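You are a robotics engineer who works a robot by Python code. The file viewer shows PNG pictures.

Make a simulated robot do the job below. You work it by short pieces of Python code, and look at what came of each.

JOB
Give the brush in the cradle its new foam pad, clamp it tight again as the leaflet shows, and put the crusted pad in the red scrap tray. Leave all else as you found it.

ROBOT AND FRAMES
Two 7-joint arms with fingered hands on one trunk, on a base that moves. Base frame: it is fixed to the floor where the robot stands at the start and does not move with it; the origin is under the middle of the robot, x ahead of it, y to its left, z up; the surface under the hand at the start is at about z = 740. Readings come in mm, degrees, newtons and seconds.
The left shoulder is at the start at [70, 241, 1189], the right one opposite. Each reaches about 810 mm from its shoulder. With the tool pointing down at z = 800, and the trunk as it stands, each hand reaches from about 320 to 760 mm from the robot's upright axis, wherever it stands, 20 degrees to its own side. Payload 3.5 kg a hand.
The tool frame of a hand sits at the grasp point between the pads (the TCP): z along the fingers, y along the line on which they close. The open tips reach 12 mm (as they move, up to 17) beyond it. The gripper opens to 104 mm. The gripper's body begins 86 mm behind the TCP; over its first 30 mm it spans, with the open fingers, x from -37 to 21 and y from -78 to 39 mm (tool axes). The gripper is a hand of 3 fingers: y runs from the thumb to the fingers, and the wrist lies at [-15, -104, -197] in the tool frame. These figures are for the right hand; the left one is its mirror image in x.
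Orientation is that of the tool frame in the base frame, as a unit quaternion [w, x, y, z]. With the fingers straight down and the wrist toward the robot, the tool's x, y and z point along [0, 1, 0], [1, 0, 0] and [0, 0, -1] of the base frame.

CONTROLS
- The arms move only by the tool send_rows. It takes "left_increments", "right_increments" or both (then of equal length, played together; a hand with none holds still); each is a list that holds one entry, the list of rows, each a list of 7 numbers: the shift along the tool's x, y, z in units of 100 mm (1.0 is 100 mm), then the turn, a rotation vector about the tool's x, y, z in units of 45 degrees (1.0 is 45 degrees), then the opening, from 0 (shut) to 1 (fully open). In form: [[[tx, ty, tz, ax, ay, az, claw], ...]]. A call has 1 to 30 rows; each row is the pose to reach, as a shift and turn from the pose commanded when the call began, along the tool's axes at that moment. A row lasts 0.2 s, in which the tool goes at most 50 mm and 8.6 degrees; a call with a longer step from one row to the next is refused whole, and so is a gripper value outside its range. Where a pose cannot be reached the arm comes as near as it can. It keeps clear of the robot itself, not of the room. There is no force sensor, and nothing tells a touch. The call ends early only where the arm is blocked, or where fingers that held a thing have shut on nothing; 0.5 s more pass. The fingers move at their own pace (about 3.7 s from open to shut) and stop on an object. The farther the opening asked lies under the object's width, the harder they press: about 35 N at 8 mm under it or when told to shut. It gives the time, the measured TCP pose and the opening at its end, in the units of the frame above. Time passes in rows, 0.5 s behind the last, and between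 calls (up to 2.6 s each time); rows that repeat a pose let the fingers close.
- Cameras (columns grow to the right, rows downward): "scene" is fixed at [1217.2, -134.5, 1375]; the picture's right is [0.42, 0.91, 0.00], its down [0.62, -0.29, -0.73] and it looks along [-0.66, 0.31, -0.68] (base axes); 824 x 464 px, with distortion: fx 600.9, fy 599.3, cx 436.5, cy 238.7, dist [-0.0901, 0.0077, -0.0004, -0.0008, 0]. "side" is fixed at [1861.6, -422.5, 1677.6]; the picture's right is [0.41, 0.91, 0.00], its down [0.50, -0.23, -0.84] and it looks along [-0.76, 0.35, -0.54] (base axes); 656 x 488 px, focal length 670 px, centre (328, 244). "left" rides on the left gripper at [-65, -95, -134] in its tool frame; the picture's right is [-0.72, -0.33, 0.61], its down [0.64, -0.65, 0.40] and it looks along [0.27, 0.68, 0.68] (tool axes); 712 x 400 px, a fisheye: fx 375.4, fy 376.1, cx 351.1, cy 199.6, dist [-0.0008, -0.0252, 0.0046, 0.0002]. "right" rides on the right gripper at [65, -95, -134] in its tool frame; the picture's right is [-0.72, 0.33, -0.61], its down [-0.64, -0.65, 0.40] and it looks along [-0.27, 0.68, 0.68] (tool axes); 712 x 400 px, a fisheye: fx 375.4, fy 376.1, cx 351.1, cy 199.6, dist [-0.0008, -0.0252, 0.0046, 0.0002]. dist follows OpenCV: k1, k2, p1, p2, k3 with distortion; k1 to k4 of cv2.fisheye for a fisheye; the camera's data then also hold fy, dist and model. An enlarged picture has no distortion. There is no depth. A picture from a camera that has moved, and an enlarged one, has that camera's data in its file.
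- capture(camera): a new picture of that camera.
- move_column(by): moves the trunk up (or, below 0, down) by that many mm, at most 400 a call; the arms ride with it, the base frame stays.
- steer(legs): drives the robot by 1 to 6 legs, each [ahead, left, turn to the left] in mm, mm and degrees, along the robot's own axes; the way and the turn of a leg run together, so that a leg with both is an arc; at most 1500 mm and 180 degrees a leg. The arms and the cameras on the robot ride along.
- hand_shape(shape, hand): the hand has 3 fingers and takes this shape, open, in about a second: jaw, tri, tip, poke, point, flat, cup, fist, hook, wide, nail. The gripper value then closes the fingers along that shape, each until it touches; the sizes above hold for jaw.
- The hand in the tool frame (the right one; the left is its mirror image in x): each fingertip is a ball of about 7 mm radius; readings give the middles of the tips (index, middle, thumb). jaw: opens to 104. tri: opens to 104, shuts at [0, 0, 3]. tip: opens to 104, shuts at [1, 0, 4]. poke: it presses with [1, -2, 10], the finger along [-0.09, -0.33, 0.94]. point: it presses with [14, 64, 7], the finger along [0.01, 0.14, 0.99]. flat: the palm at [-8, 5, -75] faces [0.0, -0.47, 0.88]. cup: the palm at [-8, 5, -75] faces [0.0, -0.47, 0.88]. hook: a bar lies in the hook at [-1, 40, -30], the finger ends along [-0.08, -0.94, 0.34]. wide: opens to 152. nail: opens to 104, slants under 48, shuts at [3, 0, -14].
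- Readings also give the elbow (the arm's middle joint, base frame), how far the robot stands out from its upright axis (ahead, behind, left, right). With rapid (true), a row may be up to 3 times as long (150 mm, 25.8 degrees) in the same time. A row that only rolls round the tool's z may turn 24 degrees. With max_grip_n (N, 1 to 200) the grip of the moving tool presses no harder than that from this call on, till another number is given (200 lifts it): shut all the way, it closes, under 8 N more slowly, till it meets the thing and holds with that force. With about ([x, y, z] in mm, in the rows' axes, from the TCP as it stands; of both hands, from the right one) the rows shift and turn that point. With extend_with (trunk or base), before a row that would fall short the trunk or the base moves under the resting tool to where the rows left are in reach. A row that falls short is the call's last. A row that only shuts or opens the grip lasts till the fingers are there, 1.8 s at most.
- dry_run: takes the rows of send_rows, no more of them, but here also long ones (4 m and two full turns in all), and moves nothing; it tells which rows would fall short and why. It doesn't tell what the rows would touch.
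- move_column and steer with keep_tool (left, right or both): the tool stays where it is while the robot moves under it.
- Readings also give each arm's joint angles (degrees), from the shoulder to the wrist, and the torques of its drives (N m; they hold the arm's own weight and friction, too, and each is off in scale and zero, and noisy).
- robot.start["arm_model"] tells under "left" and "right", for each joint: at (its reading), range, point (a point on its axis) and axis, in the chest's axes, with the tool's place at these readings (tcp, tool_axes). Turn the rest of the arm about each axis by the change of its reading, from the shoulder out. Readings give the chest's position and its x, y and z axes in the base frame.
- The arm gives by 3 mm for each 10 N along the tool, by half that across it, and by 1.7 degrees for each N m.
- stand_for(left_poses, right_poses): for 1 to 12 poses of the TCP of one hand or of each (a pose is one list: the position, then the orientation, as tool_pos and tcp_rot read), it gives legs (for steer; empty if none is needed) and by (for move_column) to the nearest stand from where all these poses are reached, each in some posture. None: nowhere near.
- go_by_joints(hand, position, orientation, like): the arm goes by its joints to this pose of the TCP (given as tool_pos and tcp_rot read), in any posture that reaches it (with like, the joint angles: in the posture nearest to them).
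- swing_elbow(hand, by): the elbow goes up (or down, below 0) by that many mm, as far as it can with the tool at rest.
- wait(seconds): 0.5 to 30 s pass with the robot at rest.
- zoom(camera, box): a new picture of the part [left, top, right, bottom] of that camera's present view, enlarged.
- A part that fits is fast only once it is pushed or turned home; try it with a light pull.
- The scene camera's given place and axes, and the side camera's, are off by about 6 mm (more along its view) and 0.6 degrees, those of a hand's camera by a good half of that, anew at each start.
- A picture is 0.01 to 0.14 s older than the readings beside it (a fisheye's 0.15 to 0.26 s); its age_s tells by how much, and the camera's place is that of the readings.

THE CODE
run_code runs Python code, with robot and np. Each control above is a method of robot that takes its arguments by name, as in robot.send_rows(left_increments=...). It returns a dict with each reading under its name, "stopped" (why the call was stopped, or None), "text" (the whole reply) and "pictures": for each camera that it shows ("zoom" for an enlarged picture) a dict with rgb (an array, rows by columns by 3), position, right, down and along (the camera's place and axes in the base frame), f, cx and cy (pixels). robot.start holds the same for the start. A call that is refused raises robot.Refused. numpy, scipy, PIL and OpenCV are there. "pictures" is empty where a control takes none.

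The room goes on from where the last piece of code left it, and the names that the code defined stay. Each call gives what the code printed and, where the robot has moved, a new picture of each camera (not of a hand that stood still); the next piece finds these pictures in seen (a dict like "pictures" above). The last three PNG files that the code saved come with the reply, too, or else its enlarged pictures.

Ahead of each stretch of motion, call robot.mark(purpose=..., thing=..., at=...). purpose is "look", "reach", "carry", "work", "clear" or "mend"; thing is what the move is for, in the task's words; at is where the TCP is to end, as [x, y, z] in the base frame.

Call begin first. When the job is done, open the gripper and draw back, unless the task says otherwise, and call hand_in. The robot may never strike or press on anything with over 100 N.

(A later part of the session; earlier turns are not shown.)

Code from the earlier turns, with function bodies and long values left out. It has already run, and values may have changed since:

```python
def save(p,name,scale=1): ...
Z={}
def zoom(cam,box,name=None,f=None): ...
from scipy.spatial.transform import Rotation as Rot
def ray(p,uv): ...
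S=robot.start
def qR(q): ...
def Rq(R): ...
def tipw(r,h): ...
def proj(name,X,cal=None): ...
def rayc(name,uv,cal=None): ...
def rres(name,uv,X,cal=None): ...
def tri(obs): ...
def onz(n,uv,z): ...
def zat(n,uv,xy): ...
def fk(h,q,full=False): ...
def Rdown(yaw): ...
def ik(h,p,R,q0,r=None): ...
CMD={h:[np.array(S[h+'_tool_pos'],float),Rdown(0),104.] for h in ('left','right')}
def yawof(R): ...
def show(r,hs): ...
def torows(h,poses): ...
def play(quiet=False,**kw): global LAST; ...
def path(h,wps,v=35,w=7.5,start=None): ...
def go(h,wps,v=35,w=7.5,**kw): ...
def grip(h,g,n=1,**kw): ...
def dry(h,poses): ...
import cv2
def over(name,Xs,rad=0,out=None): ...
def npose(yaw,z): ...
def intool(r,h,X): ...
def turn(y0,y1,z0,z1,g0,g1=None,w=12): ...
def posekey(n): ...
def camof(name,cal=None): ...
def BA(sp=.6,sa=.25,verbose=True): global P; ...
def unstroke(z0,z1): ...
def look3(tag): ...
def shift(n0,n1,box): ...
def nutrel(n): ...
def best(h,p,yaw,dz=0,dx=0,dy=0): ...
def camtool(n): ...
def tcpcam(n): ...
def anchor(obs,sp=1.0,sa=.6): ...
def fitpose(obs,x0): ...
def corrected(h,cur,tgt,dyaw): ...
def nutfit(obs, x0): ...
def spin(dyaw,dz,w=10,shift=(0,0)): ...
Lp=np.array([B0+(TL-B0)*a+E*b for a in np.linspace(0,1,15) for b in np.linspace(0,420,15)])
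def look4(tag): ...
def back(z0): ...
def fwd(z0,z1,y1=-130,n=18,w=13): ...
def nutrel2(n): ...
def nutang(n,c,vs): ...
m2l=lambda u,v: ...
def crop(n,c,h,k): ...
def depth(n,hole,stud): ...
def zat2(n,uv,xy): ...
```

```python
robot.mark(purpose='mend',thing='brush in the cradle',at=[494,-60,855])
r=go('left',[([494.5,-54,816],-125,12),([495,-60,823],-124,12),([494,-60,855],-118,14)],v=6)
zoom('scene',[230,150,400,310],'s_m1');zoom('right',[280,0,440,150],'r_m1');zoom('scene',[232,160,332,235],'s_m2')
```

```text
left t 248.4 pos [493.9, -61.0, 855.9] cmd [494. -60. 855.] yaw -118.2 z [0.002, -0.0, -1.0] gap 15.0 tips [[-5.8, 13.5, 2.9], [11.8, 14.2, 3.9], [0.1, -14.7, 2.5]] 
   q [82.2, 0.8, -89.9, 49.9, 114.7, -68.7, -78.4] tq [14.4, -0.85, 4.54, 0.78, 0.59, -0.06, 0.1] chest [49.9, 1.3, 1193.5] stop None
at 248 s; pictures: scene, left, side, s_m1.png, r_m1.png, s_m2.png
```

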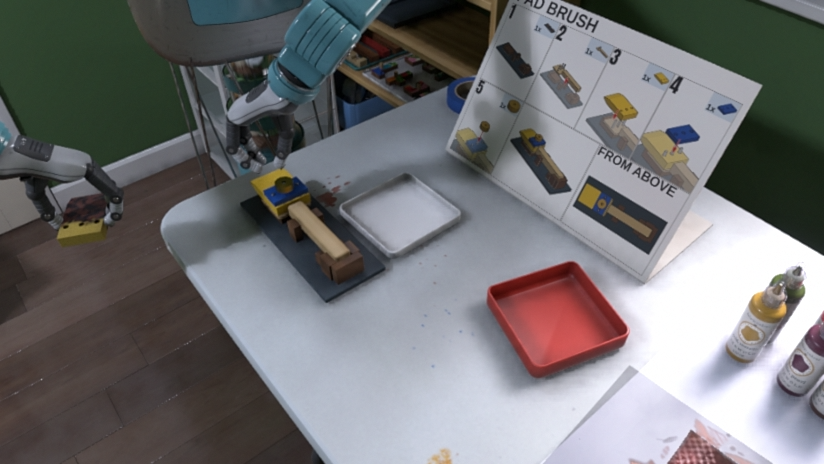

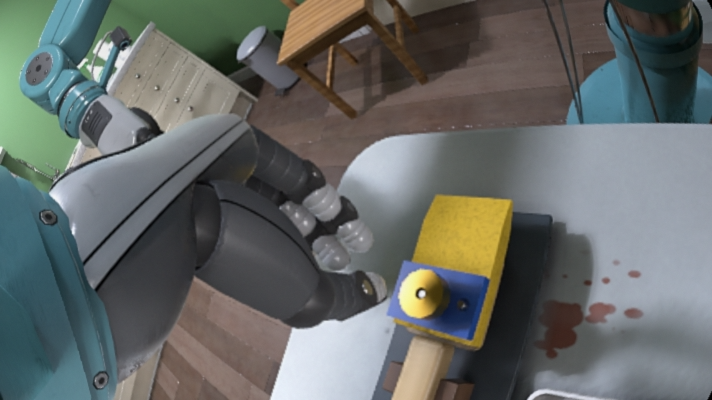

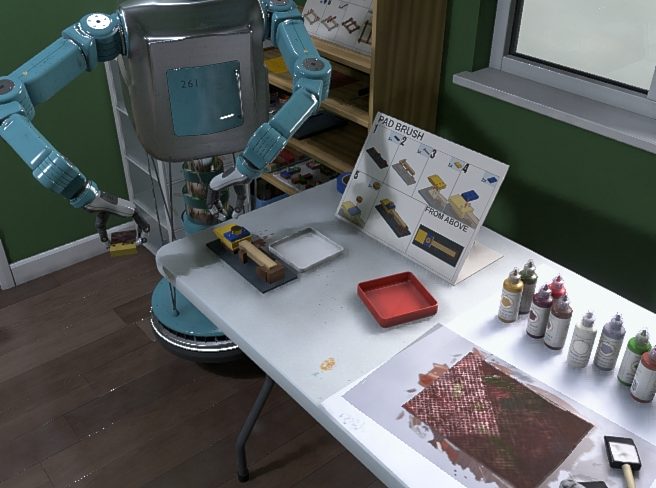

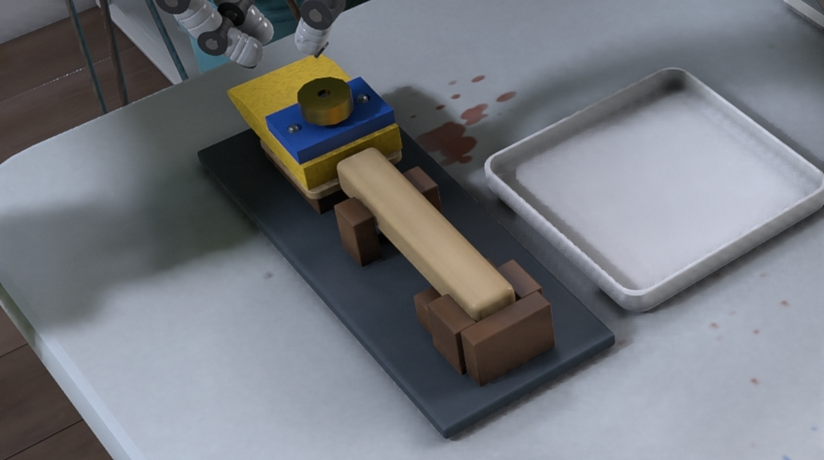

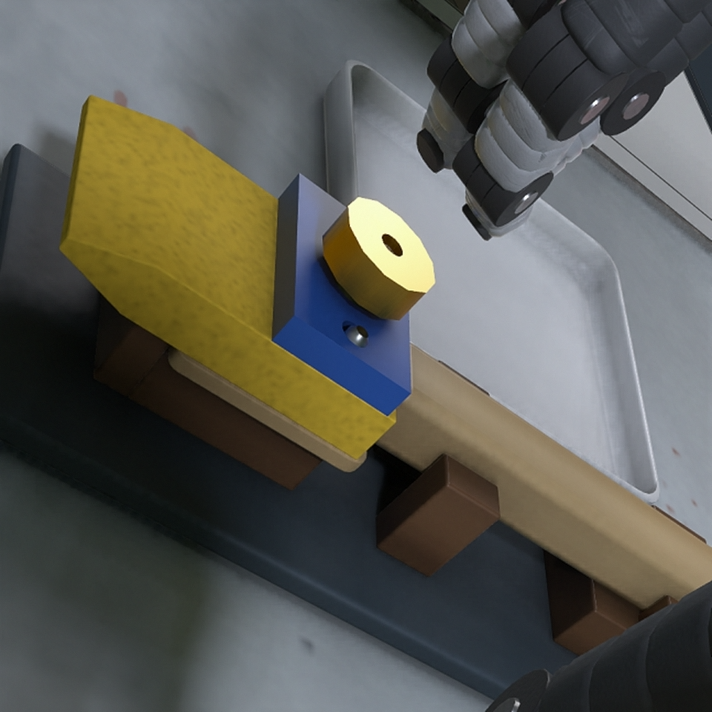

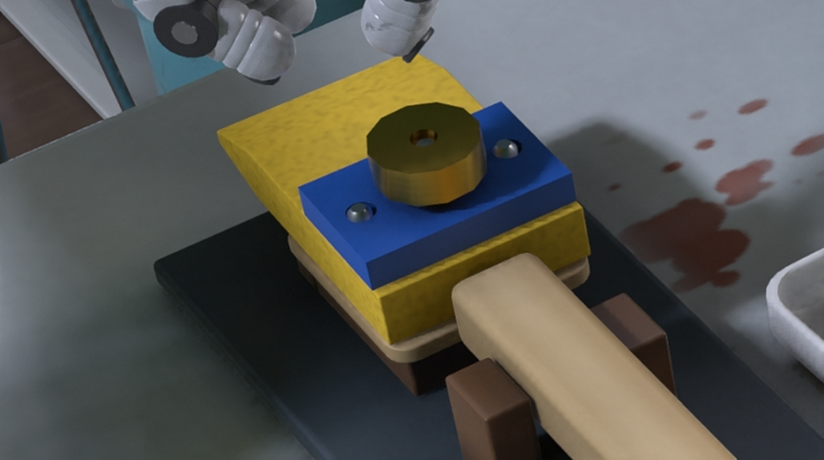

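```python
save(np.hstack([crop('s_head',(411,143),20,0),crop('s_k8',(415,203),20,0),crop('s_m2',(424,137),20,0)]),'a.png')
zoom('right',[0,0,300,330],'r_floor');zoom('side',[60,0,500,488],'d_floor')
TT=np.array([838,210,758.])
for y in (20,35,50):
    s=robot.stand_for(right_poses=[[*(TT+[0,0,dz]),*Rq(Rdown(y))] for dz in (0,70)]);print(y,s['text'])
def state(dx,dy,th):
    Q=Rot.from_euler('z',th,degrees=True).as_matrix();rr=dict(S);rr['chest position']=Q@np.array(S['chest position'])+[dx,dy,0];rr['chest axes']=(Q@np.array(S['chest axes']).T).T;return rr
for dx,dy,th in [(80,30,30),(80,30,40),(80,30,50),(60,100,30),(60,100,40),(40,160,30),(40,160,40),(50,60,50),(20,200,25)]:
    for y in (20,35):
        q,e,pp=ik('right',TT,Rdown(y),np.array([60,0,-70,40,20,-50,50.]),state(dx,dy,th));print(dx,dy,th,y,q.round(),round(e,1))
```

```text
20 legs: [[150.0, 150.0, 0.0], [0.0, 0.0, 30.0]]
by: -100.0
35 legs: [[150.0, 150.0, 0.0], [0.0, 0.0, 30.0]]
by: -100.0
50 legs: [[150.0, 150.0, 0.0], [0.0, 0.0, 30.0]]
by: -100.0
80 30 30 20 [ 72.   3. -57.  11.  36. -34.  30.] 31.9
80 30 30 35 [ 72.   5. -50.  11.  48. -31.  -0.] 33.8
80 30 40 20 [ 68.  18. -57.  22.  37. -39.  33.] 0.0
80 30 40 35 [ 70.  16. -45.  12.  52. -33.  -4.] 0.3
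80 30 50 20 [ 56.  42. -56.  52.  36. -47.  49.] 0.0
80 30 50 35 [ 56.  43. -56.  50.  50. -39.  25.] 0.0
60 100 30 20 [ 71.   9. -54.  11.  43. -33.  18.] 18.7
60 100 30 35 [ 71.  11. -42.  11.  52. -33. -13.] 23.3
60 100 40 20 [ 62.  31. -56.  37.  41. -41.  32.] 0.0
60 100 40 35 [ 62.  30. -48.  31.  57. -37.  -1.] 0.0
40 160 30 20 [ 71.  15. -49.  11.  48. -32.   7.] 15.7
40 160 30 35 [ 70.  16. -34.  11.  55. -34. -24.] 22.8
40 160 40 20 [ 60.  37. -53.  38.  48. -38.  24.] 0.0
40 160 40 35 [ 60.  34. -41.  29.  63. -38. -14.] 0.0
50 60 50 20 [ 57.  42. -55.  44.  42. -42.  40.] 0.0
50 60 50 35 [ 56.  42. -49.  40.  58. -37.   9.] 0.0
20 200 25 20 [ 71.  13. -43.  11.  45. -31.   0.] 38.5
20 200 25 35 [ 70.  14. -28.  11.  50. -34. -29.] 46.4
at 248 s; pictures: scene, side, a.png, r_floor.png, d_floor.png
```

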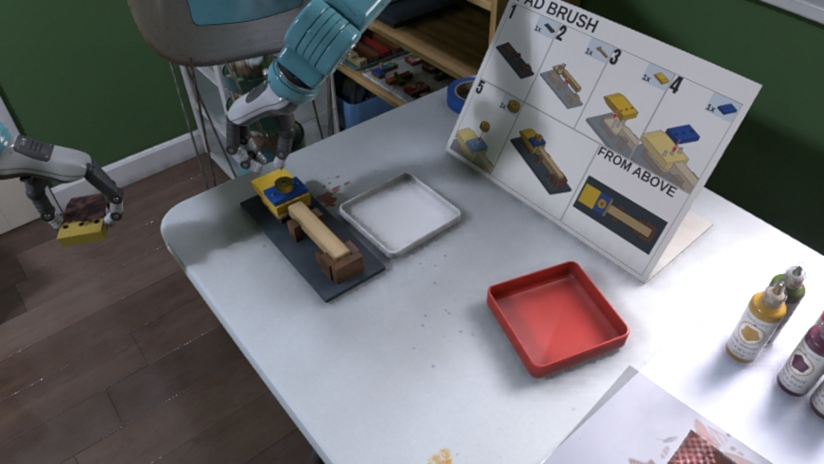

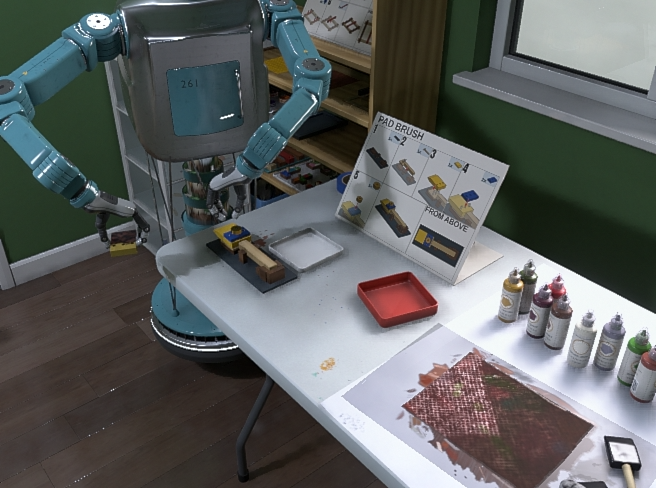

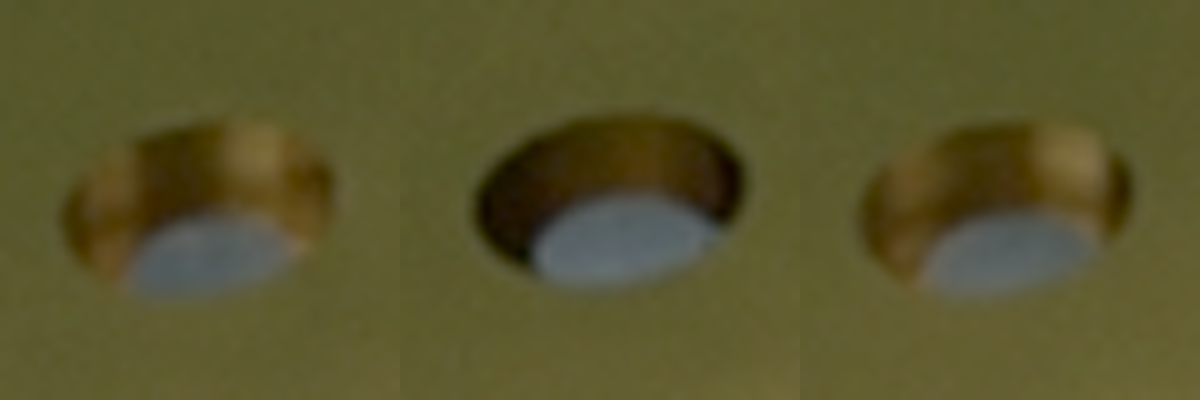

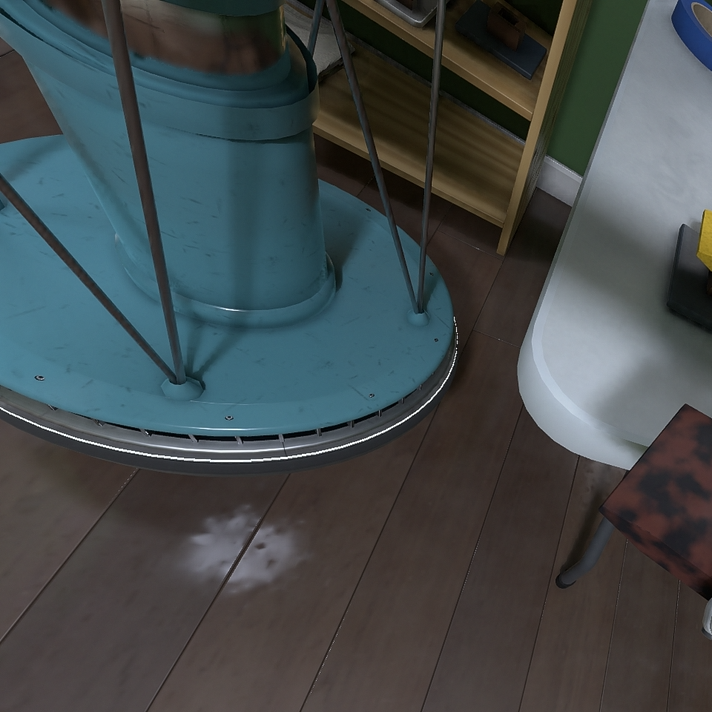

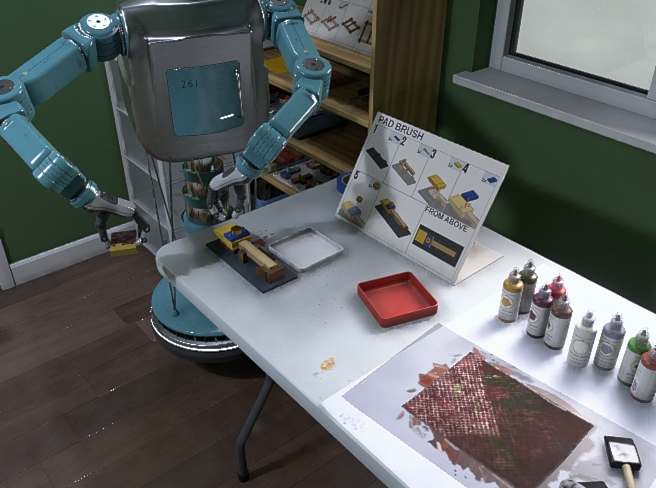

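```python
print('shelf',onz('r_floor',(501,254),0),onz('r_floor',(315,150),0),'leg',onz('r_floor',(562,585),0),'base',onz('r_floor',(456,340),150),onz('r_floor',(250,460),150),'strut',onz('r_floor',(420,318),200),onz('r_floor',(182,385),200))
zoom('left',[385,258,460,333],'l_m3');zoom('scene',[262,165,302,205],'s_m3')
```

```text
shelf [ 66.26 552.86   0.  ] [-299.54  496.96    0.  ] leg [ 578.28 -119.69    0.  ] base [181.21 160.35 150.  ] [ 120.68 -168.23  150.  ] strut [136.39 128.66 200.  ] [  32.08 -132.05  200.  ]
at 248 s; pictures: l_m3.png, s_m3.png
```

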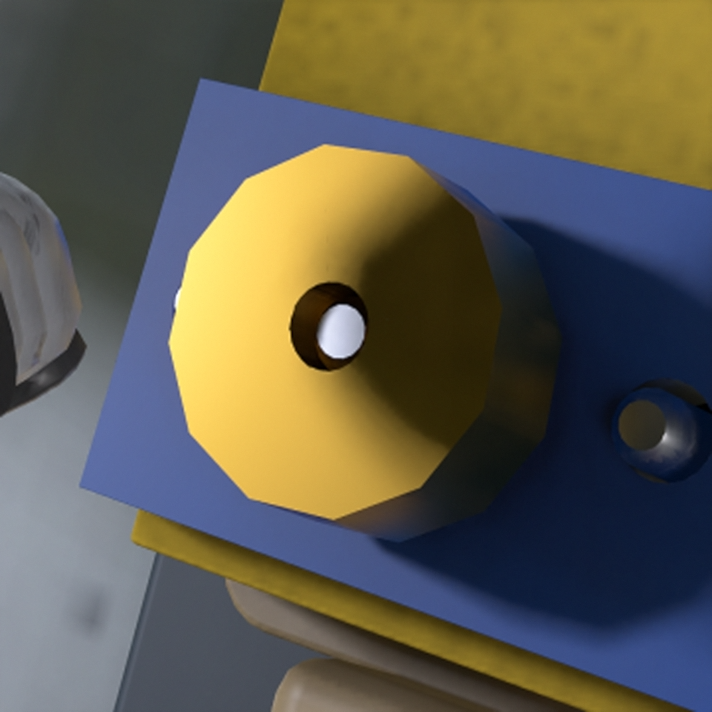

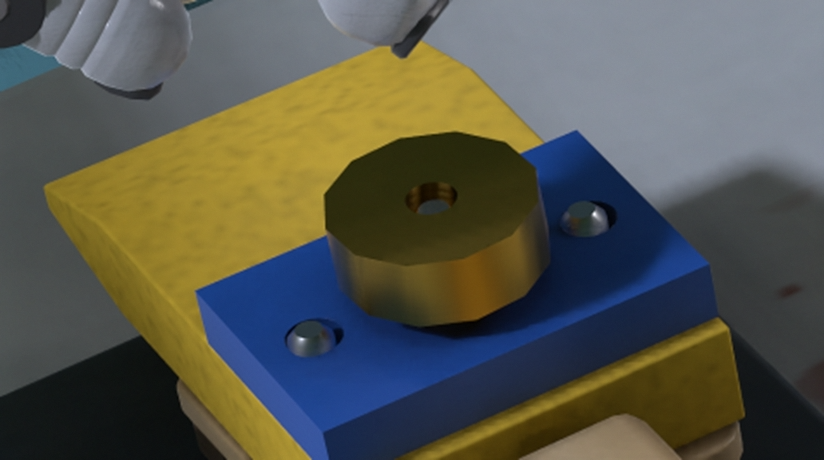

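```python
print(nutang('l_m3',(329,326),[(325,144),(410,156),(474,212),(500,299),(483,398),(421,488),(333,519),(249,498),(190,434),(169,343),(189,251),(246,179)]))
print('now',depth('l_m3',(329,326),(341,331)),'start',depth('r_a1',(346.4,506.6),(338.8,510.2)),depth('r_nut',(369,347),(362,353)),'k3',depth('l_k3',(324.7,303),(336,308.6)),'k8',depth('l_k8',(331,287.6),(341,292.4)))
print(nutang('s_m3',(431,198),[(409,265),(468,257),(516,230),(455,131),(358,252)]),nutang('s_k10',(416.5,205.5),[(435,267),(490,248),(441,139),(491,149)]))
X,e=tri([('s_m3',(431,198)),('l_m3',(329,326))]);Y,e2=tri([('s_m3',(196,290)),('l_m3',(201,78))]);W,e3=tri([('s_m3',(323,431)),('l_m3',(80,486))]);print(X,Y,W,e,e2,e3)
print('cradle',onz('s_m2',(154,262),748.3)-onz('s_head',(140,271),748.3),onz('s_m1',(447,430),748.6)-P['b_fr'])
```

```text
(array([-147.6, -178.1,  153.4,  125.3,   95.3,   62.5,   32.3,    2.5,  -26.9,  -57.3,  -87.4, -117.7]), array([2.4, 1.9, 3.4, 5.3, 5.3, 2.5, 2.3, 2.5, 3.1, 2.7, 2.6, 2.3]))
now 1.84 start 1.88 2.02 k3 1.93 k8 1.67
(array([-26.1,   5.3,  37.4, 152.8, -58.1]), array([3.9, 5.3, 7.4, 2.8, 1.9])) (array([ -4.3,  27.4, 152.5, 122.8]), array([25.7, 27.4,  2.5,  2.8]))
[494.65 -45.   812.09] [482.8  -75.56 797.93] [517.63 -67.26 798.08] [0.41 0.41] [0.39 0.39] [0.43 0.43]
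cradle [-2.12  4.04  0.  ] [-1.27  0.13 -0.02]
at 248 s; pictures: none, as the robot has not moved
```

```python
NUT=np.array([494.1,-44.9]);OFF=np.array([1.0,2.8,0])
robot.mark(purpose='mend',thing='clamp nut of the brush (check that it is tight)',at=npose(-72,811.3).tolist())
r=go('left',[(npose(-76,838),-76,44),(npose(-72,824),-72,44),(npose(-72,811.3),-72,44)],v=9);look4('n0')
r=grip('left',15,max_grip_n=27);look4('n1')
```

```text
left t 250.9 pos [492.5, -43.2, 811.5] cmd [492.28 -42.55 811.3 ] yaw -72.1 z [-0.002, -0.002, -1.0] gap 43.2 tips [[-5.9, 29.2, 3.9], [10.8, 28.8, 3.9], [0.7, -30.1, 2.9]] 
   q [87.8, 14.3, -110.9, 81.1, 85.8, -28.6, -3.7] tq [13.24, -0.66, 5.54, 0.22, 0.03, 0.6, 0.09] chest [50.0, 1.3, 1193.1] stop None
left t 252.3 pos [493.5, -44.4, 811.8] cmd [492.28 -42.55 811.3 ] yaw -72.1 z [-0.001, -0.004, -1.0] gap 23.4 tips [[-5.6, 19.4, 3.2], [10.9, 16.6, 2.8], [0.4, -15.9, 1.9]] 
   q [87.8, 14.2, -110.8, 81.0, 85.8, -28.6, -3.7] tq [12.95, 0.34, 4.75, 0.05, 0.08, 0.15, 0.1] chest [50.1, 1.1, 1193.1] stop None
at 252 s; pictures: scene, left, side, m_n0.png, m_n1.png
```

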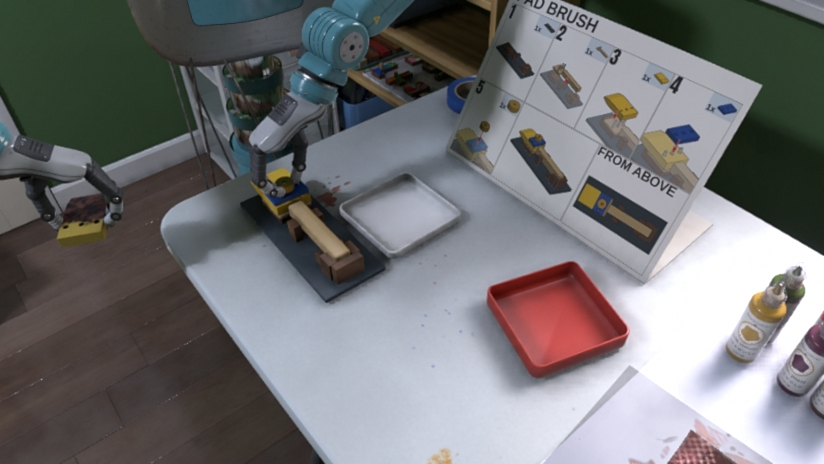

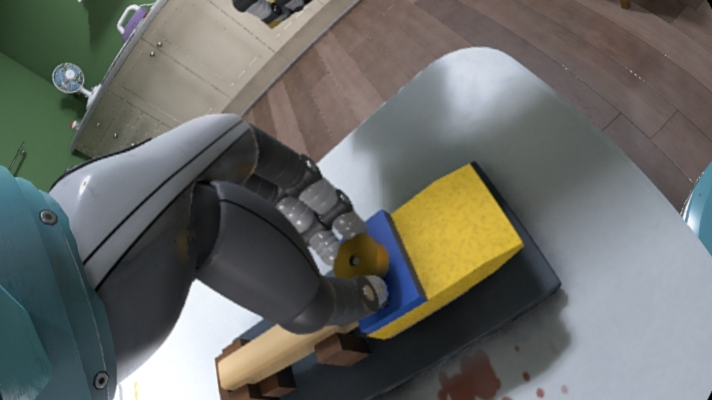

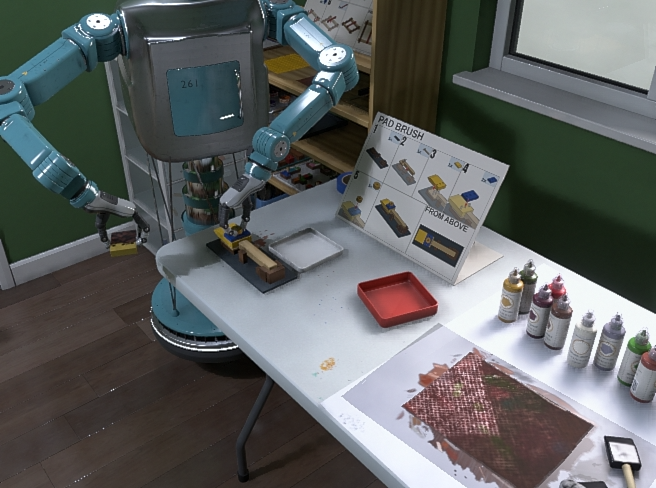

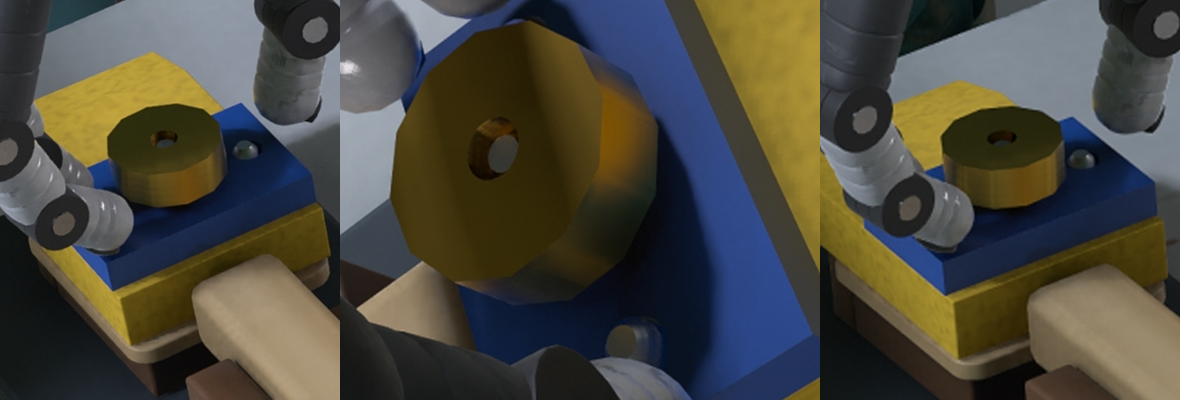

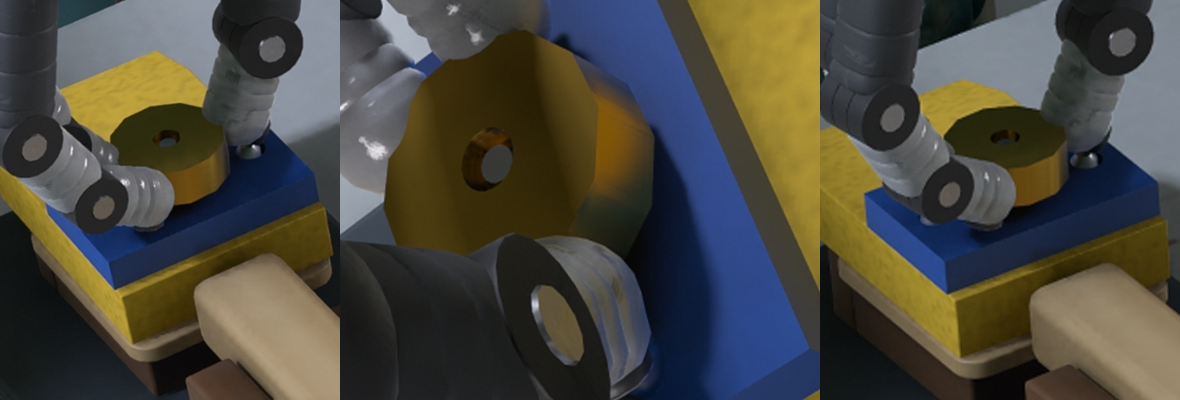

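```python
NUT=NUT+[0.7,-1.3]
r=play(left=turn(-72,-92,811.3,811.2,15,w=5));look4('n2');print(shift('s_n0','s_n2',(130,300,230,400)))
```

```text
left t 254.0 pos [494.1, -44.2, 812.2] cmd [493.9  -43.37 811.2 ] yaw -91.6 z [0.002, -0.006, -1.0] gap 20.0 tips [[-3.6, 20.1, 3.7], [10.9, 13.6, 2.8], [-3.5, -15.3, 2.4]] 
   q [80.9, 12.1, -98.9, 68.9, 106.1, -43.1, -47.2] tq [12.4, -2.48, 4.46, 2.14, 0.69, -0.18, 0.03] chest [50.3, 1.4, 1193.1] stop None
(0, 0, 1.0)
at 254 s; pictures: scene, left, side, m_n2.png
```

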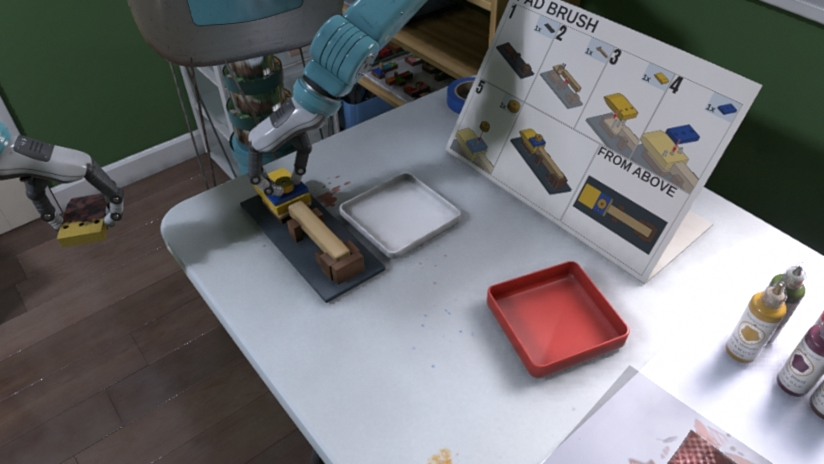

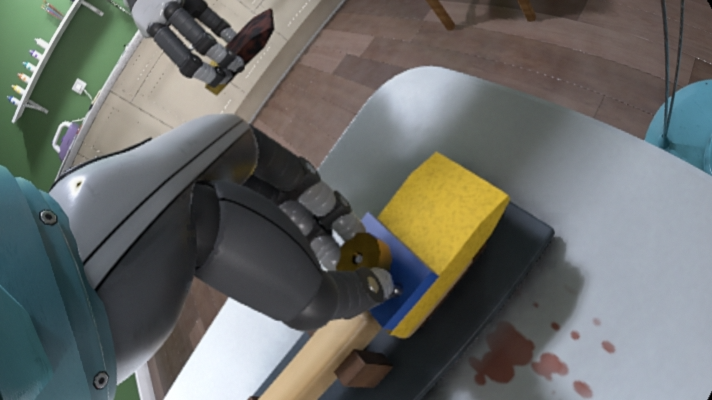

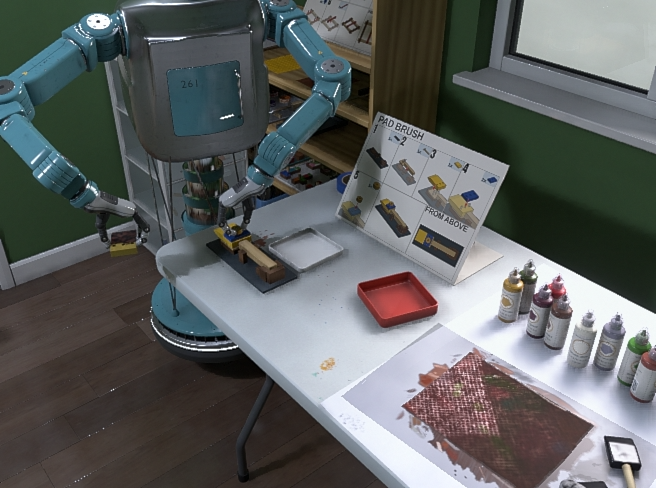

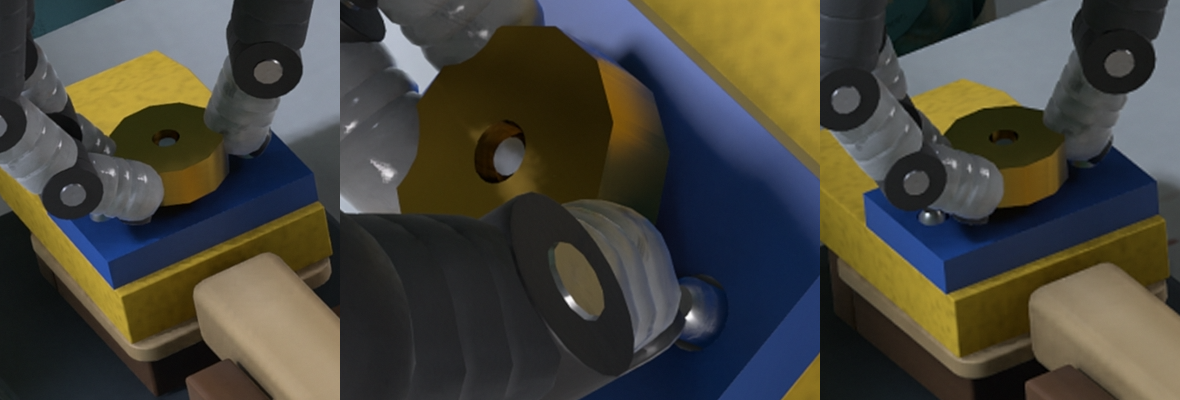

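```python
print('n1',nutang('l_n1',m2l(487,159),[m2l(574,55),m2l(597,107),m2l(594,171)]),'n2',nutang('l_n2',m2l(499.5,151),[m2l(555,27),m2l(598,61),m2l(613,122),m2l(599,190)]))
LP=np.array([375,130,900.])
q,e,pp=ik('left',LP,Rdown(-15),np.array([10,8,-20,135,15,-100,15.]));print(q,e,pp[3])
for dx,dy,th in [(70,30,45),(70,30,47)]:
    Q=Rot.from_euler('z',th,degrees=True).as_matrix();print(th,ik('right',[837,206,757],Rdown(25),np.array([60,20,-55,40,40,-40,30.]),state(dx,dy,th))[:2],'left elbow',Q@pp[3]+[dx,dy,0],'hand',Q@LP+[dx,dy,0])
print('leaflet clearance',[round(np.linalg.norm(Rot.from_euler('z',46*s,degrees=True).apply(LP+Rdown(-15)@[0,65,-20])+np.array([70,30,0])*s-Lp,axis=1).min()) for s in np.linspace(0,1,8)])
robot.mark(purpose='clear',thing='clamp nut of the brush',at=LP.tolist())
p,Q,g=CMD['left']
r=play(left=[(p,Q,48)]+path('left',[(p+[0,0,28],None,52),(p+[-15,25,65],-82,56)],v=20,start=[p,Q,48]))
zoom('scene',[262,165,302,205],'s_n3')
```

```text
n1 (array([-149.3, -177.6,  155. ]), array([0.7, 2.4, 5. ])) n2 (array([-148. , -178.6,  152.1,  123.7]), array([2. , 1.4, 2.1, 3.7]))
[  12.47    9.14  -22.97  143.      3.8  -106.96   13.22] 1.1844013525264694 [119.38 277.21 893.3 ]
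45 (array([ 61.6 ,  30.27, -52.86,  36.46,  39.98, -40.9 ,  30.61]), np.float64(0.00013320327737714602)) left elbow [-41.6  310.43 893.3 ] hand [243.24 387.09 900.  ]
47 (array([ 59.  ,  34.63, -52.03,  41.8 ,  39.37, -42.18,  33.47]), np.float64(0.0009284928572061026)) left elbow [-51.32 306.36 893.3 ] hand [230.67 392.92 900.  ]
leaflet clearance [205, 158, 113, 70, 39, 50, 87, 128]
left t 257.0 pos [477.5, -18.0, 876.4] cmd [478.9  -18.37 876.2 ] yaw -82.2 z [0.002, -0.002, -1.0] gap 55.1 tips [[-6.2, 35.1, 3.8], [10.5, 34.6, 3.9], [-0.3, -35.5, 3.1]] 
   q [92.6, 21.7, -104.8, 89.8, 97.4, -37.5, -20.3] tq [12.75, 0.61, 6.11, -0.09, 0.3, 0.4, 0.04] chest [49.8, 1.3, 1193.8] stop None
at 257 s; pictures: scene, left, side, s_n3.png
```

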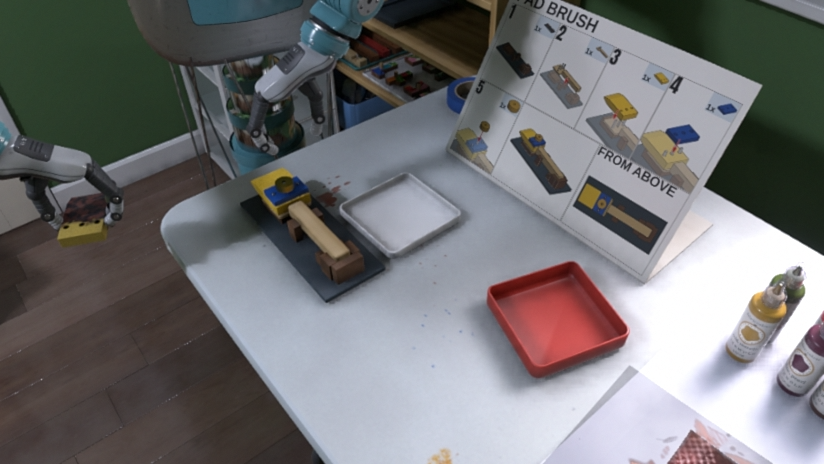

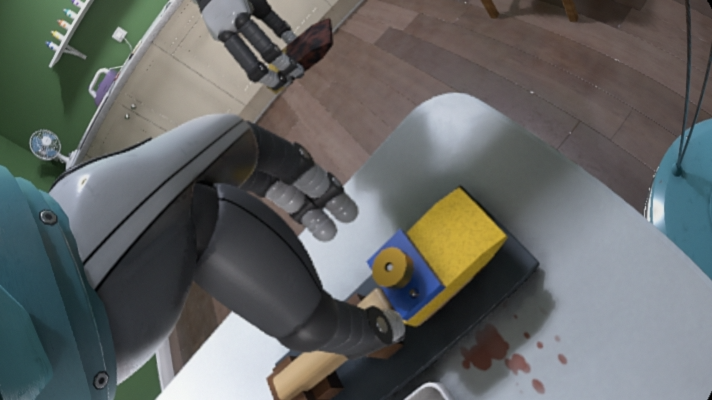

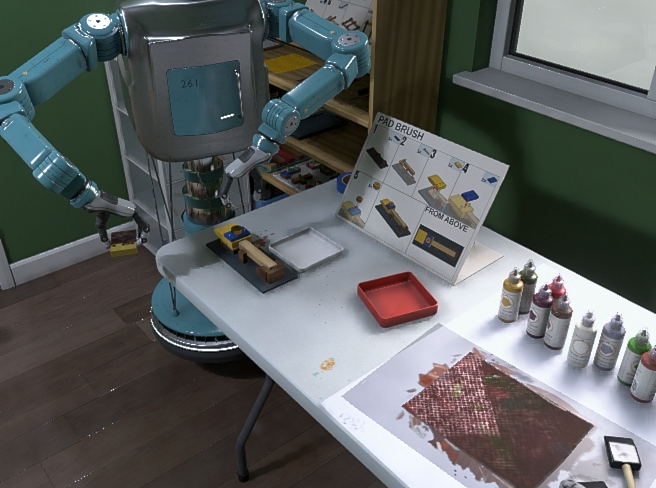

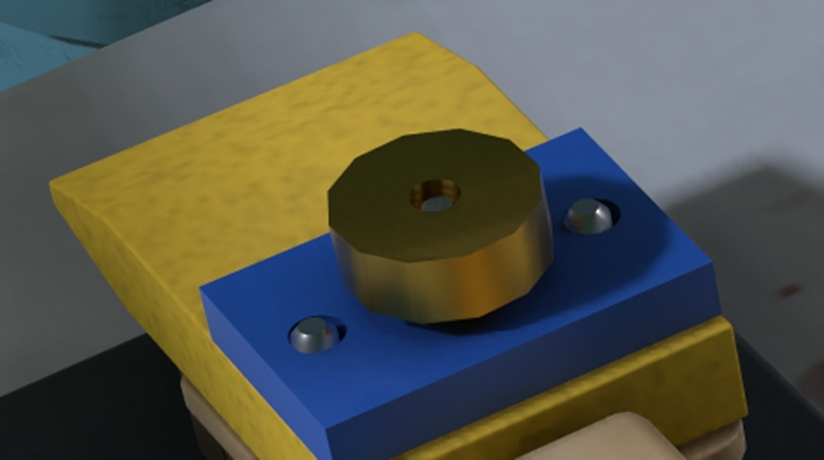

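```python
HP=np.array([[0,60,-30],[12,45,5],[0,-45,5],[15,40,-90],[-65,-95,-134],[15,-104,-197.]])
for LP,yw in [([320,150,880],-60),([300,180,870],-60),([330,120,880],-50),([300,140,870],-70)]:
    LP=np.array(LP,float);q,e,pp=ik('left',LP,Rdown(yw),np.array([12,12,-20,130,45,-90,-15.]))
    W=LP+HP@Rdown(yw).T;Q=Rot.from_euler('z',46,degrees=True)
    cl=min(np.linalg.norm((Rot.from_euler('z',46*s,degrees=True).apply(W)+np.array([72,30,0])*s)[:,None]-Lp,axis=2).min() for s in np.linspace(0,1,15))
    print(LP,yw,q.round(),round(e,1),'leaflet',round(cl),'elbow',(Q.apply(pp[3])+[70,30,0]).round(),'wrist',(Q.apply(pp[5])+[70,30,0]).round(),'cam',W[4].round())
```

```text
[320. 150. 880.] -60 [  5.  25. -10. 143.  48. -96. -19.] 0.0 leaflet 116 elbow [-133.  345.  914.] wrist [  87.  404. 1077.] cam [ 216.  200. 1014.]
[300. 180. 870.] -60 [ -2.  35.  -5. 143.  55. -87. -21.] 7.8 leaflet 131 elbow [-187.  354.  939.] wrist [  55.  418. 1064.] cam [ 196.  230. 1004.]
[330. 120. 880.] -50 [  8.  19. -18. 143.  34. -98.  -9.] 3.3 leaflet 101 elbow [-102.  330.  902.] wrist [ 112.  376. 1076.] cam [ 219.  151. 1014.]
[300. 140. 870.] -70 [  4.  27. -12. 142.  52. -95. -26.] 0.0 leaflet 141 elbow [-142.  347.  918.] wrist [  88.  399. 1067.] cam [ 206.  207. 1004.]
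at 257 s; pictures: none, as the robot has not moved
```

```python
LP=np.array([322,140,875.]);q1,e,pp=ik('left',LP,Rdown(-63),np.array([12,18,-18,130,45,-90,-15.]));q0=np.array(r['left_joint angles'])
C=np.array(r['chest axes']).T;c=np.array(r['chest position'])
tr=np.array([C@fk('left',q0+(q1-q0)*s)[0]+c for s in np.linspace(0,1,9)]);el=np.array([C@fk('left',q0+(q1-q0)*s,True)[2][3]+c for s in np.linspace(0,1,9)])
print(q1,e);print(np.c_[tr,el].round());cl=np.linalg.norm(el[:,None]-Lp,axis=2).min();print(cl)
if tr[:,2].min()>845 and cl>100 and np.linalg.norm(tr[:,None]-Lp,axis=2).min()>100:
    robot.mark(purpose='clear',thing='clamp nut of the brush',at=LP.tolist())
    r=robot.go_by_joints(hand='left',position=LP.tolist(),orientation=[float(v) for v in Rq(Rdown(-63))],like=q1.tolist());CMD['left']=[LP,Rdown(-63),56];print(r['text'])
```

```text
[  7.47  26.96 -13.52 141.14  48.77 -93.98 -19.24] 0.0005273951286401085
[[ 478.  -17.  877.  358.  328. 1157.]
 [ 417.  -46.  876.  348.  330. 1110.]
 [ 375.  -59.  885.  330.  334. 1065.]
 [ 350.  -59.  898.  304.  338. 1025.]
 [ 340.  -45.  907.  272.  344.  990.]
 [ 339.  -18.  909.  233.  350.  960.]
 [ 340.   23.  903.  190.  357.  938.]
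 [ 337.   77.  891.  144.  365.  924.]
 [ 322.  141.  876.   95.  373.  919.]]
104.28161951910796
t: 260.1
left_tool_pos: [322.6, 140.1, 875.6]
left_tcp_rot: [-0.001, 0.972, 0.234, 0.001]
left_finger_gap: 54.8
left_shape: jaw
left_fingertips: [[-6.2, 35.1, 3.8], [10.5, 34.6, 3.9], [-0.3, -35.5, 3.1]]
left_joint angles: [8.1, 28.9, -14.7, 141.2, 49.2, -92.5, -17.7]
left_joint torques: [4.84, 2.47, 1.72, 3.48, 0.29, 0.43, 0.16]
left_elbow: [99.7, 379.5, 922.9]
right_tool_pos: [503.2, -312.4, 849.4]
right_tcp_rot: [0.001, 0.089, 0.996, 0.002]
right_finger_gap: 49.2
right_shape: jaw
right_fingertips: [[6.5, 31.7, 4.8], [-10.8, 31.0, 3.5], [-0.2, -34.6, 2.6]]
right_joint angles: [71.5, 58.1, -77.6, 77.8, 115.1, -62.1, -73.7]
right_joint torques: [10.73, 3.12, 7.42, 0.84, 0.44, 0.15, 0.05]
right_elbow: [235.2, -480.2, 1114.5]
trunk travel left (down, up): [-286.0, 468.0]
robot x, y, heading: [-3.1, 1.3, 0.1]
stands out: [547.0, 240.0, 448.0, 547.0]
chest position: [49.9, 1.2, 1193.3]
chest axes: [[0.9904, 0.0, -0.1385], [0.0, 1.0, 0.0], [0.1385, 0.0, 0.9904]]
at 260 s; pictures: scene, left, side
```

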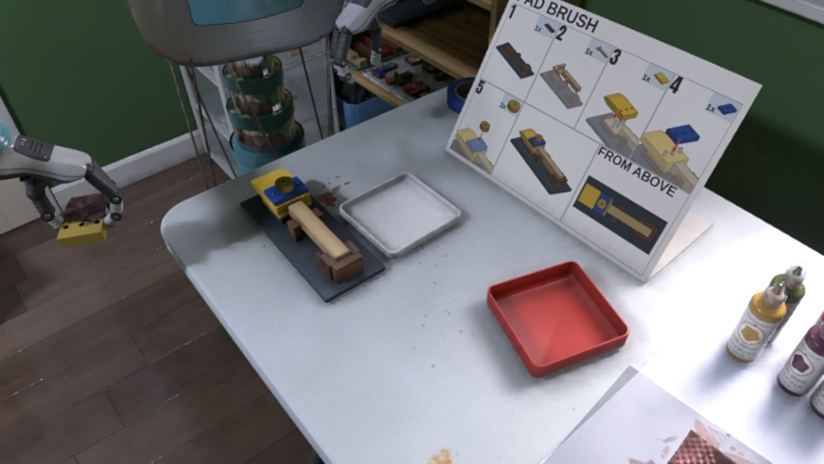

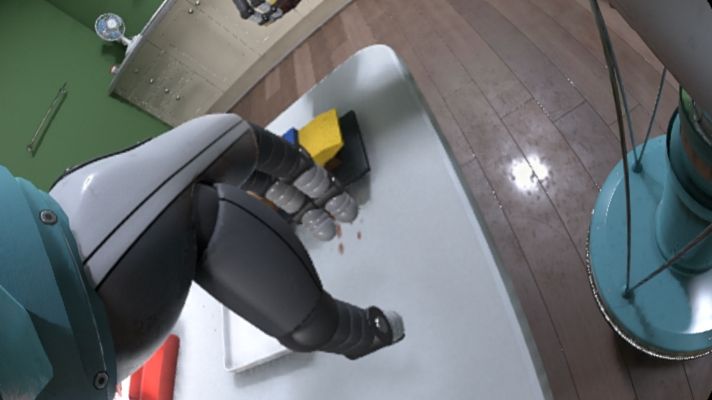

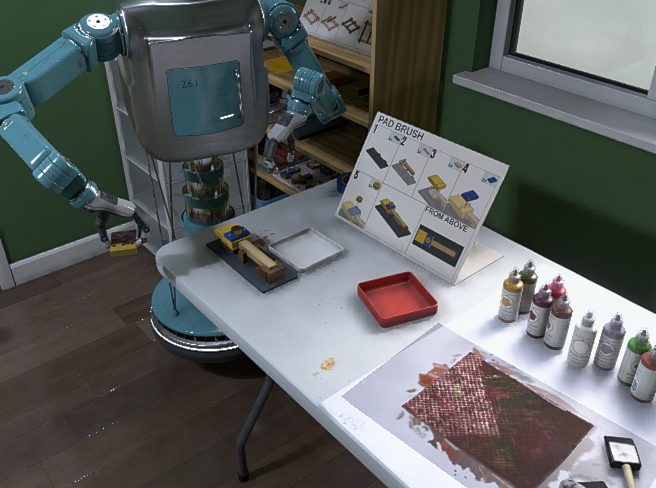

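```python
robot.mark(purpose='carry',thing='crusted pad',at=[837,206,758])
r=robot.steer(legs=[[76,0,46]]);print(r['text'])
zoom('scene',[470,245,650,390],'s_red2');print(shift('s_red','s_red2',(160,40,640,420)));zoom('right',[400,200,712,400],'r_red')
```

```text
t: 262.8
left_tool_pos: [190.5, 357.1, 874.6]
left_tcp_rot: [-0.001, 0.804, 0.594, 0.001]
left_finger_gap: 54.8
left_shape: jaw
left_fingertips: [[-6.2, 35.1, 3.8], [10.5, 34.6, 3.9], [-0.3, -35.5, 3.1]]
left_joint angles: [8.1, 28.9, -14.8, 141.3, 49.3, -92.4, -17.7]
left_joint torques: [4.82, 2.48, 1.72, 3.4, 0.24, 0.48, 0.14]
left_elbow: [-138.5, 364.4, 921.5]
right_tool_pos: [642.5, 173.2, 849.4]
right_tcp_rot: [0.0, -0.308, 0.951, 0.001]
right_finger_gap: 49.2
right_shape: jaw
right_fingertips: [[6.5, 31.7, 4.8], [-10.8, 31.0, 3.5], [-0.2, -34.6, 2.6]]
right_joint angles: [71.6, 58.1, -77.6, 77.8, 115.1, -62.1, -73.7]
right_joint torques: [10.59, 3.63, 7.94, 0.88, 0.51, 0.12, -0.05]
right_elbow: [577.7, -135.9, 1113.6]
trunk travel left (down, up): [-286.0, 468.0]
robot x, y, heading: [63.0, 31.4, 45.9]
stands out: [547.0, 240.0, 448.0, 547.0]
chest position: [101.2, 64.3, 1192.5]
chest axes: [[0.6896, 0.7108, -0.1386], [-0.7177, 0.6963, 0.0002], [0.0967, 0.0993, 0.9903]]
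(0, 0, 0.99)
at 263 s; pictures: scene, right, left, side, s_red2.png, r_red.png
```

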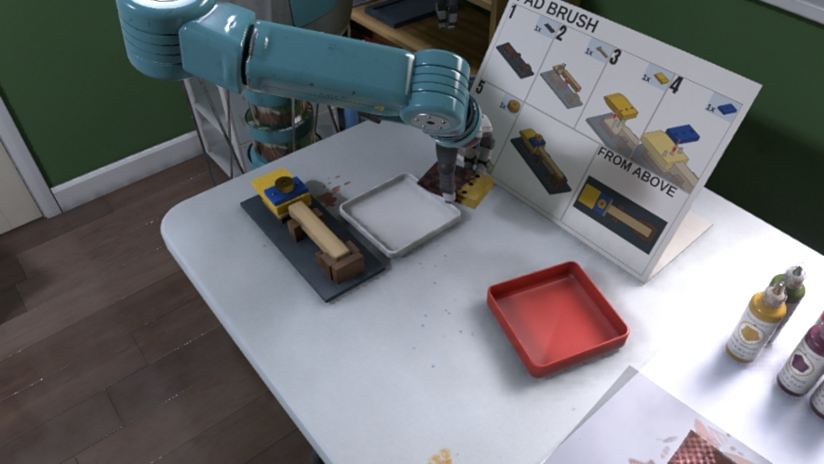

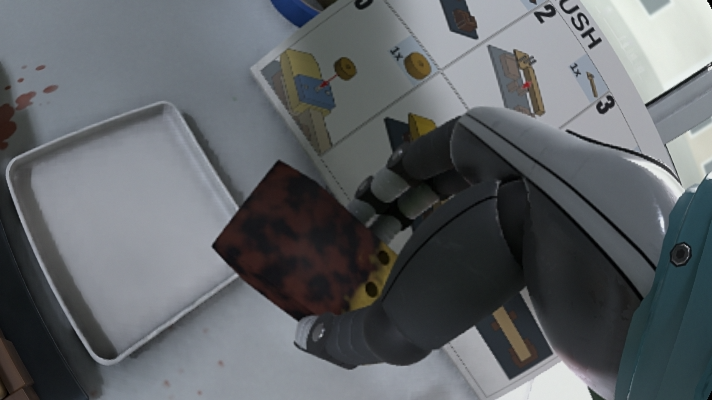

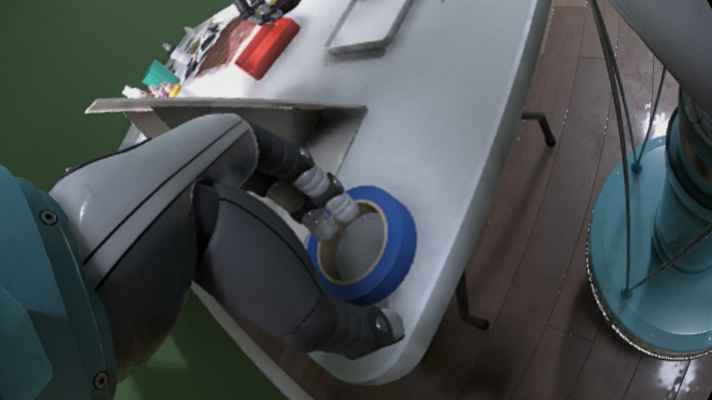

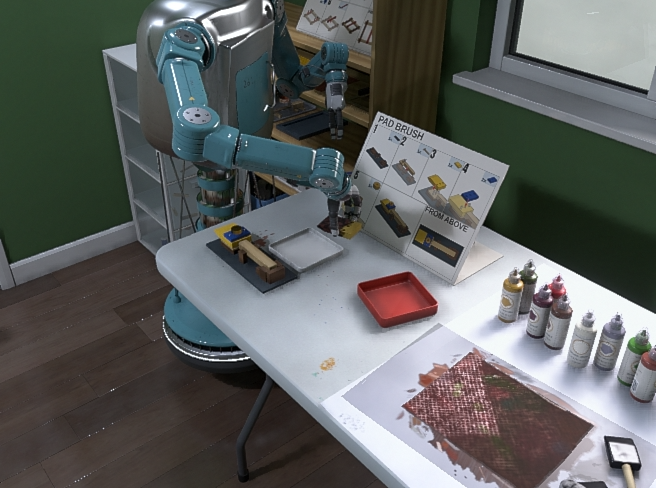

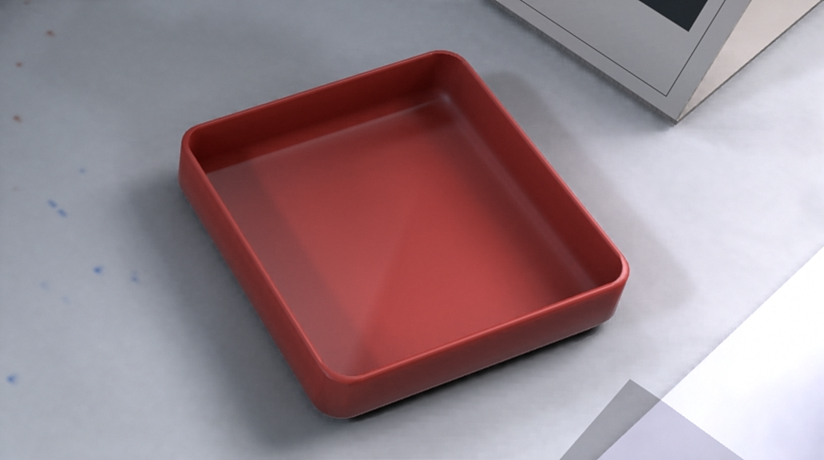

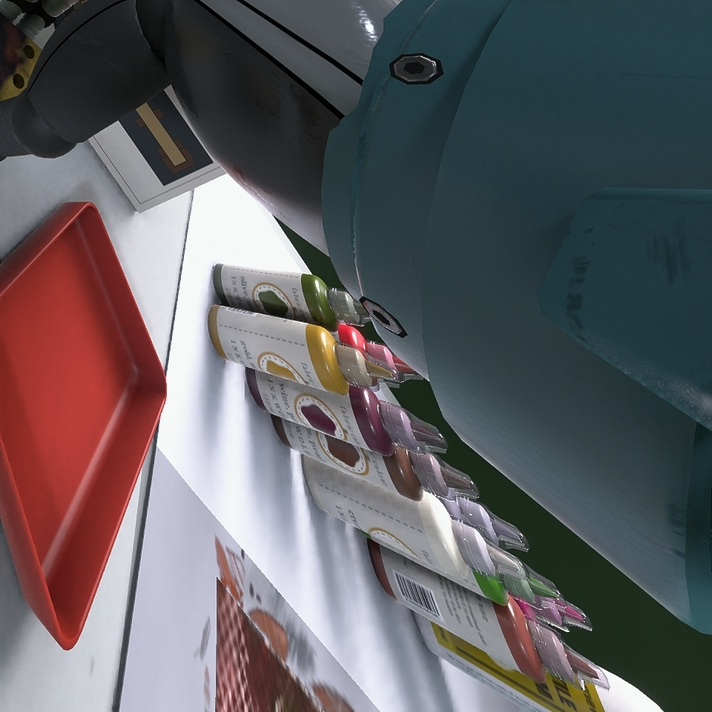

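```python
CMD['right']=[np.array(r['right_tool_pos'])+[1,1,.5],Rdown(125.9),42]
print('rim',tri([('s_red',(628,272)),('r_red',(165,392))]),tri([('s_red',(342,381)),('r_red',(68,646))]))
TT=np.array([837,214,0.])-8.5*Rdown(40)[:,0]
W=[([745,190,842],85,42),(TT+[-8,-2,825],46,42),(TT+[0,0,797],40,42)]
d=robot.dry_run(right_increments=[torows('right',[(np.array(p,float),Rdown(y),g) for p,y,g in W+[(TT+[0,0,756],40,42)]])]);print(d['text'])
if 'every row is in reach' in d['text']:
    robot.mark(purpose='carry',thing='crusted pad',at=(TT+[0,0,757]).tolist())
    r=go('right',W,v=30,w=7.5)
    zoom('scene',[470,225,650,390],'s_p1');zoom('right',[150,110,450,400],'r_p1')
```

```text
rim (array([910.51, 275.13, 771.64]), array([3.45, 3.45])) (array([904.97, 146.65, 769.93]), array([1.64, 1.64]))
every row is in reach
right fingertips at the last pose, as now bent (base frame): [[861.0, 230.0, 751.0], [872.0, 217.0, 752.0], [814.0, 183.0, 752.0]]
right t 266.0 pos [842.1, 203.8, 797.1] cmd [842.46 207.49 797.  ] yaw 39.9 z [-0.0, 0.004, -1.0] gap 49.2 tips [[6.5, 31.7, 4.8], [-10.8, 31.0, 3.5], [-0.2, -34.6, 2.6]] 
   q [76.0, 40.4, -89.3, 41.4, 81.1, -31.7, 12.4] tq [13.54, 2.47, 4.74, 0.11, -0.04, 0.73, 0.04] chest [101.1, 64.7, 1192.0] stop None
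at 266 s; pictures: scene, right, side, s_p1.png, r_p1.png
```

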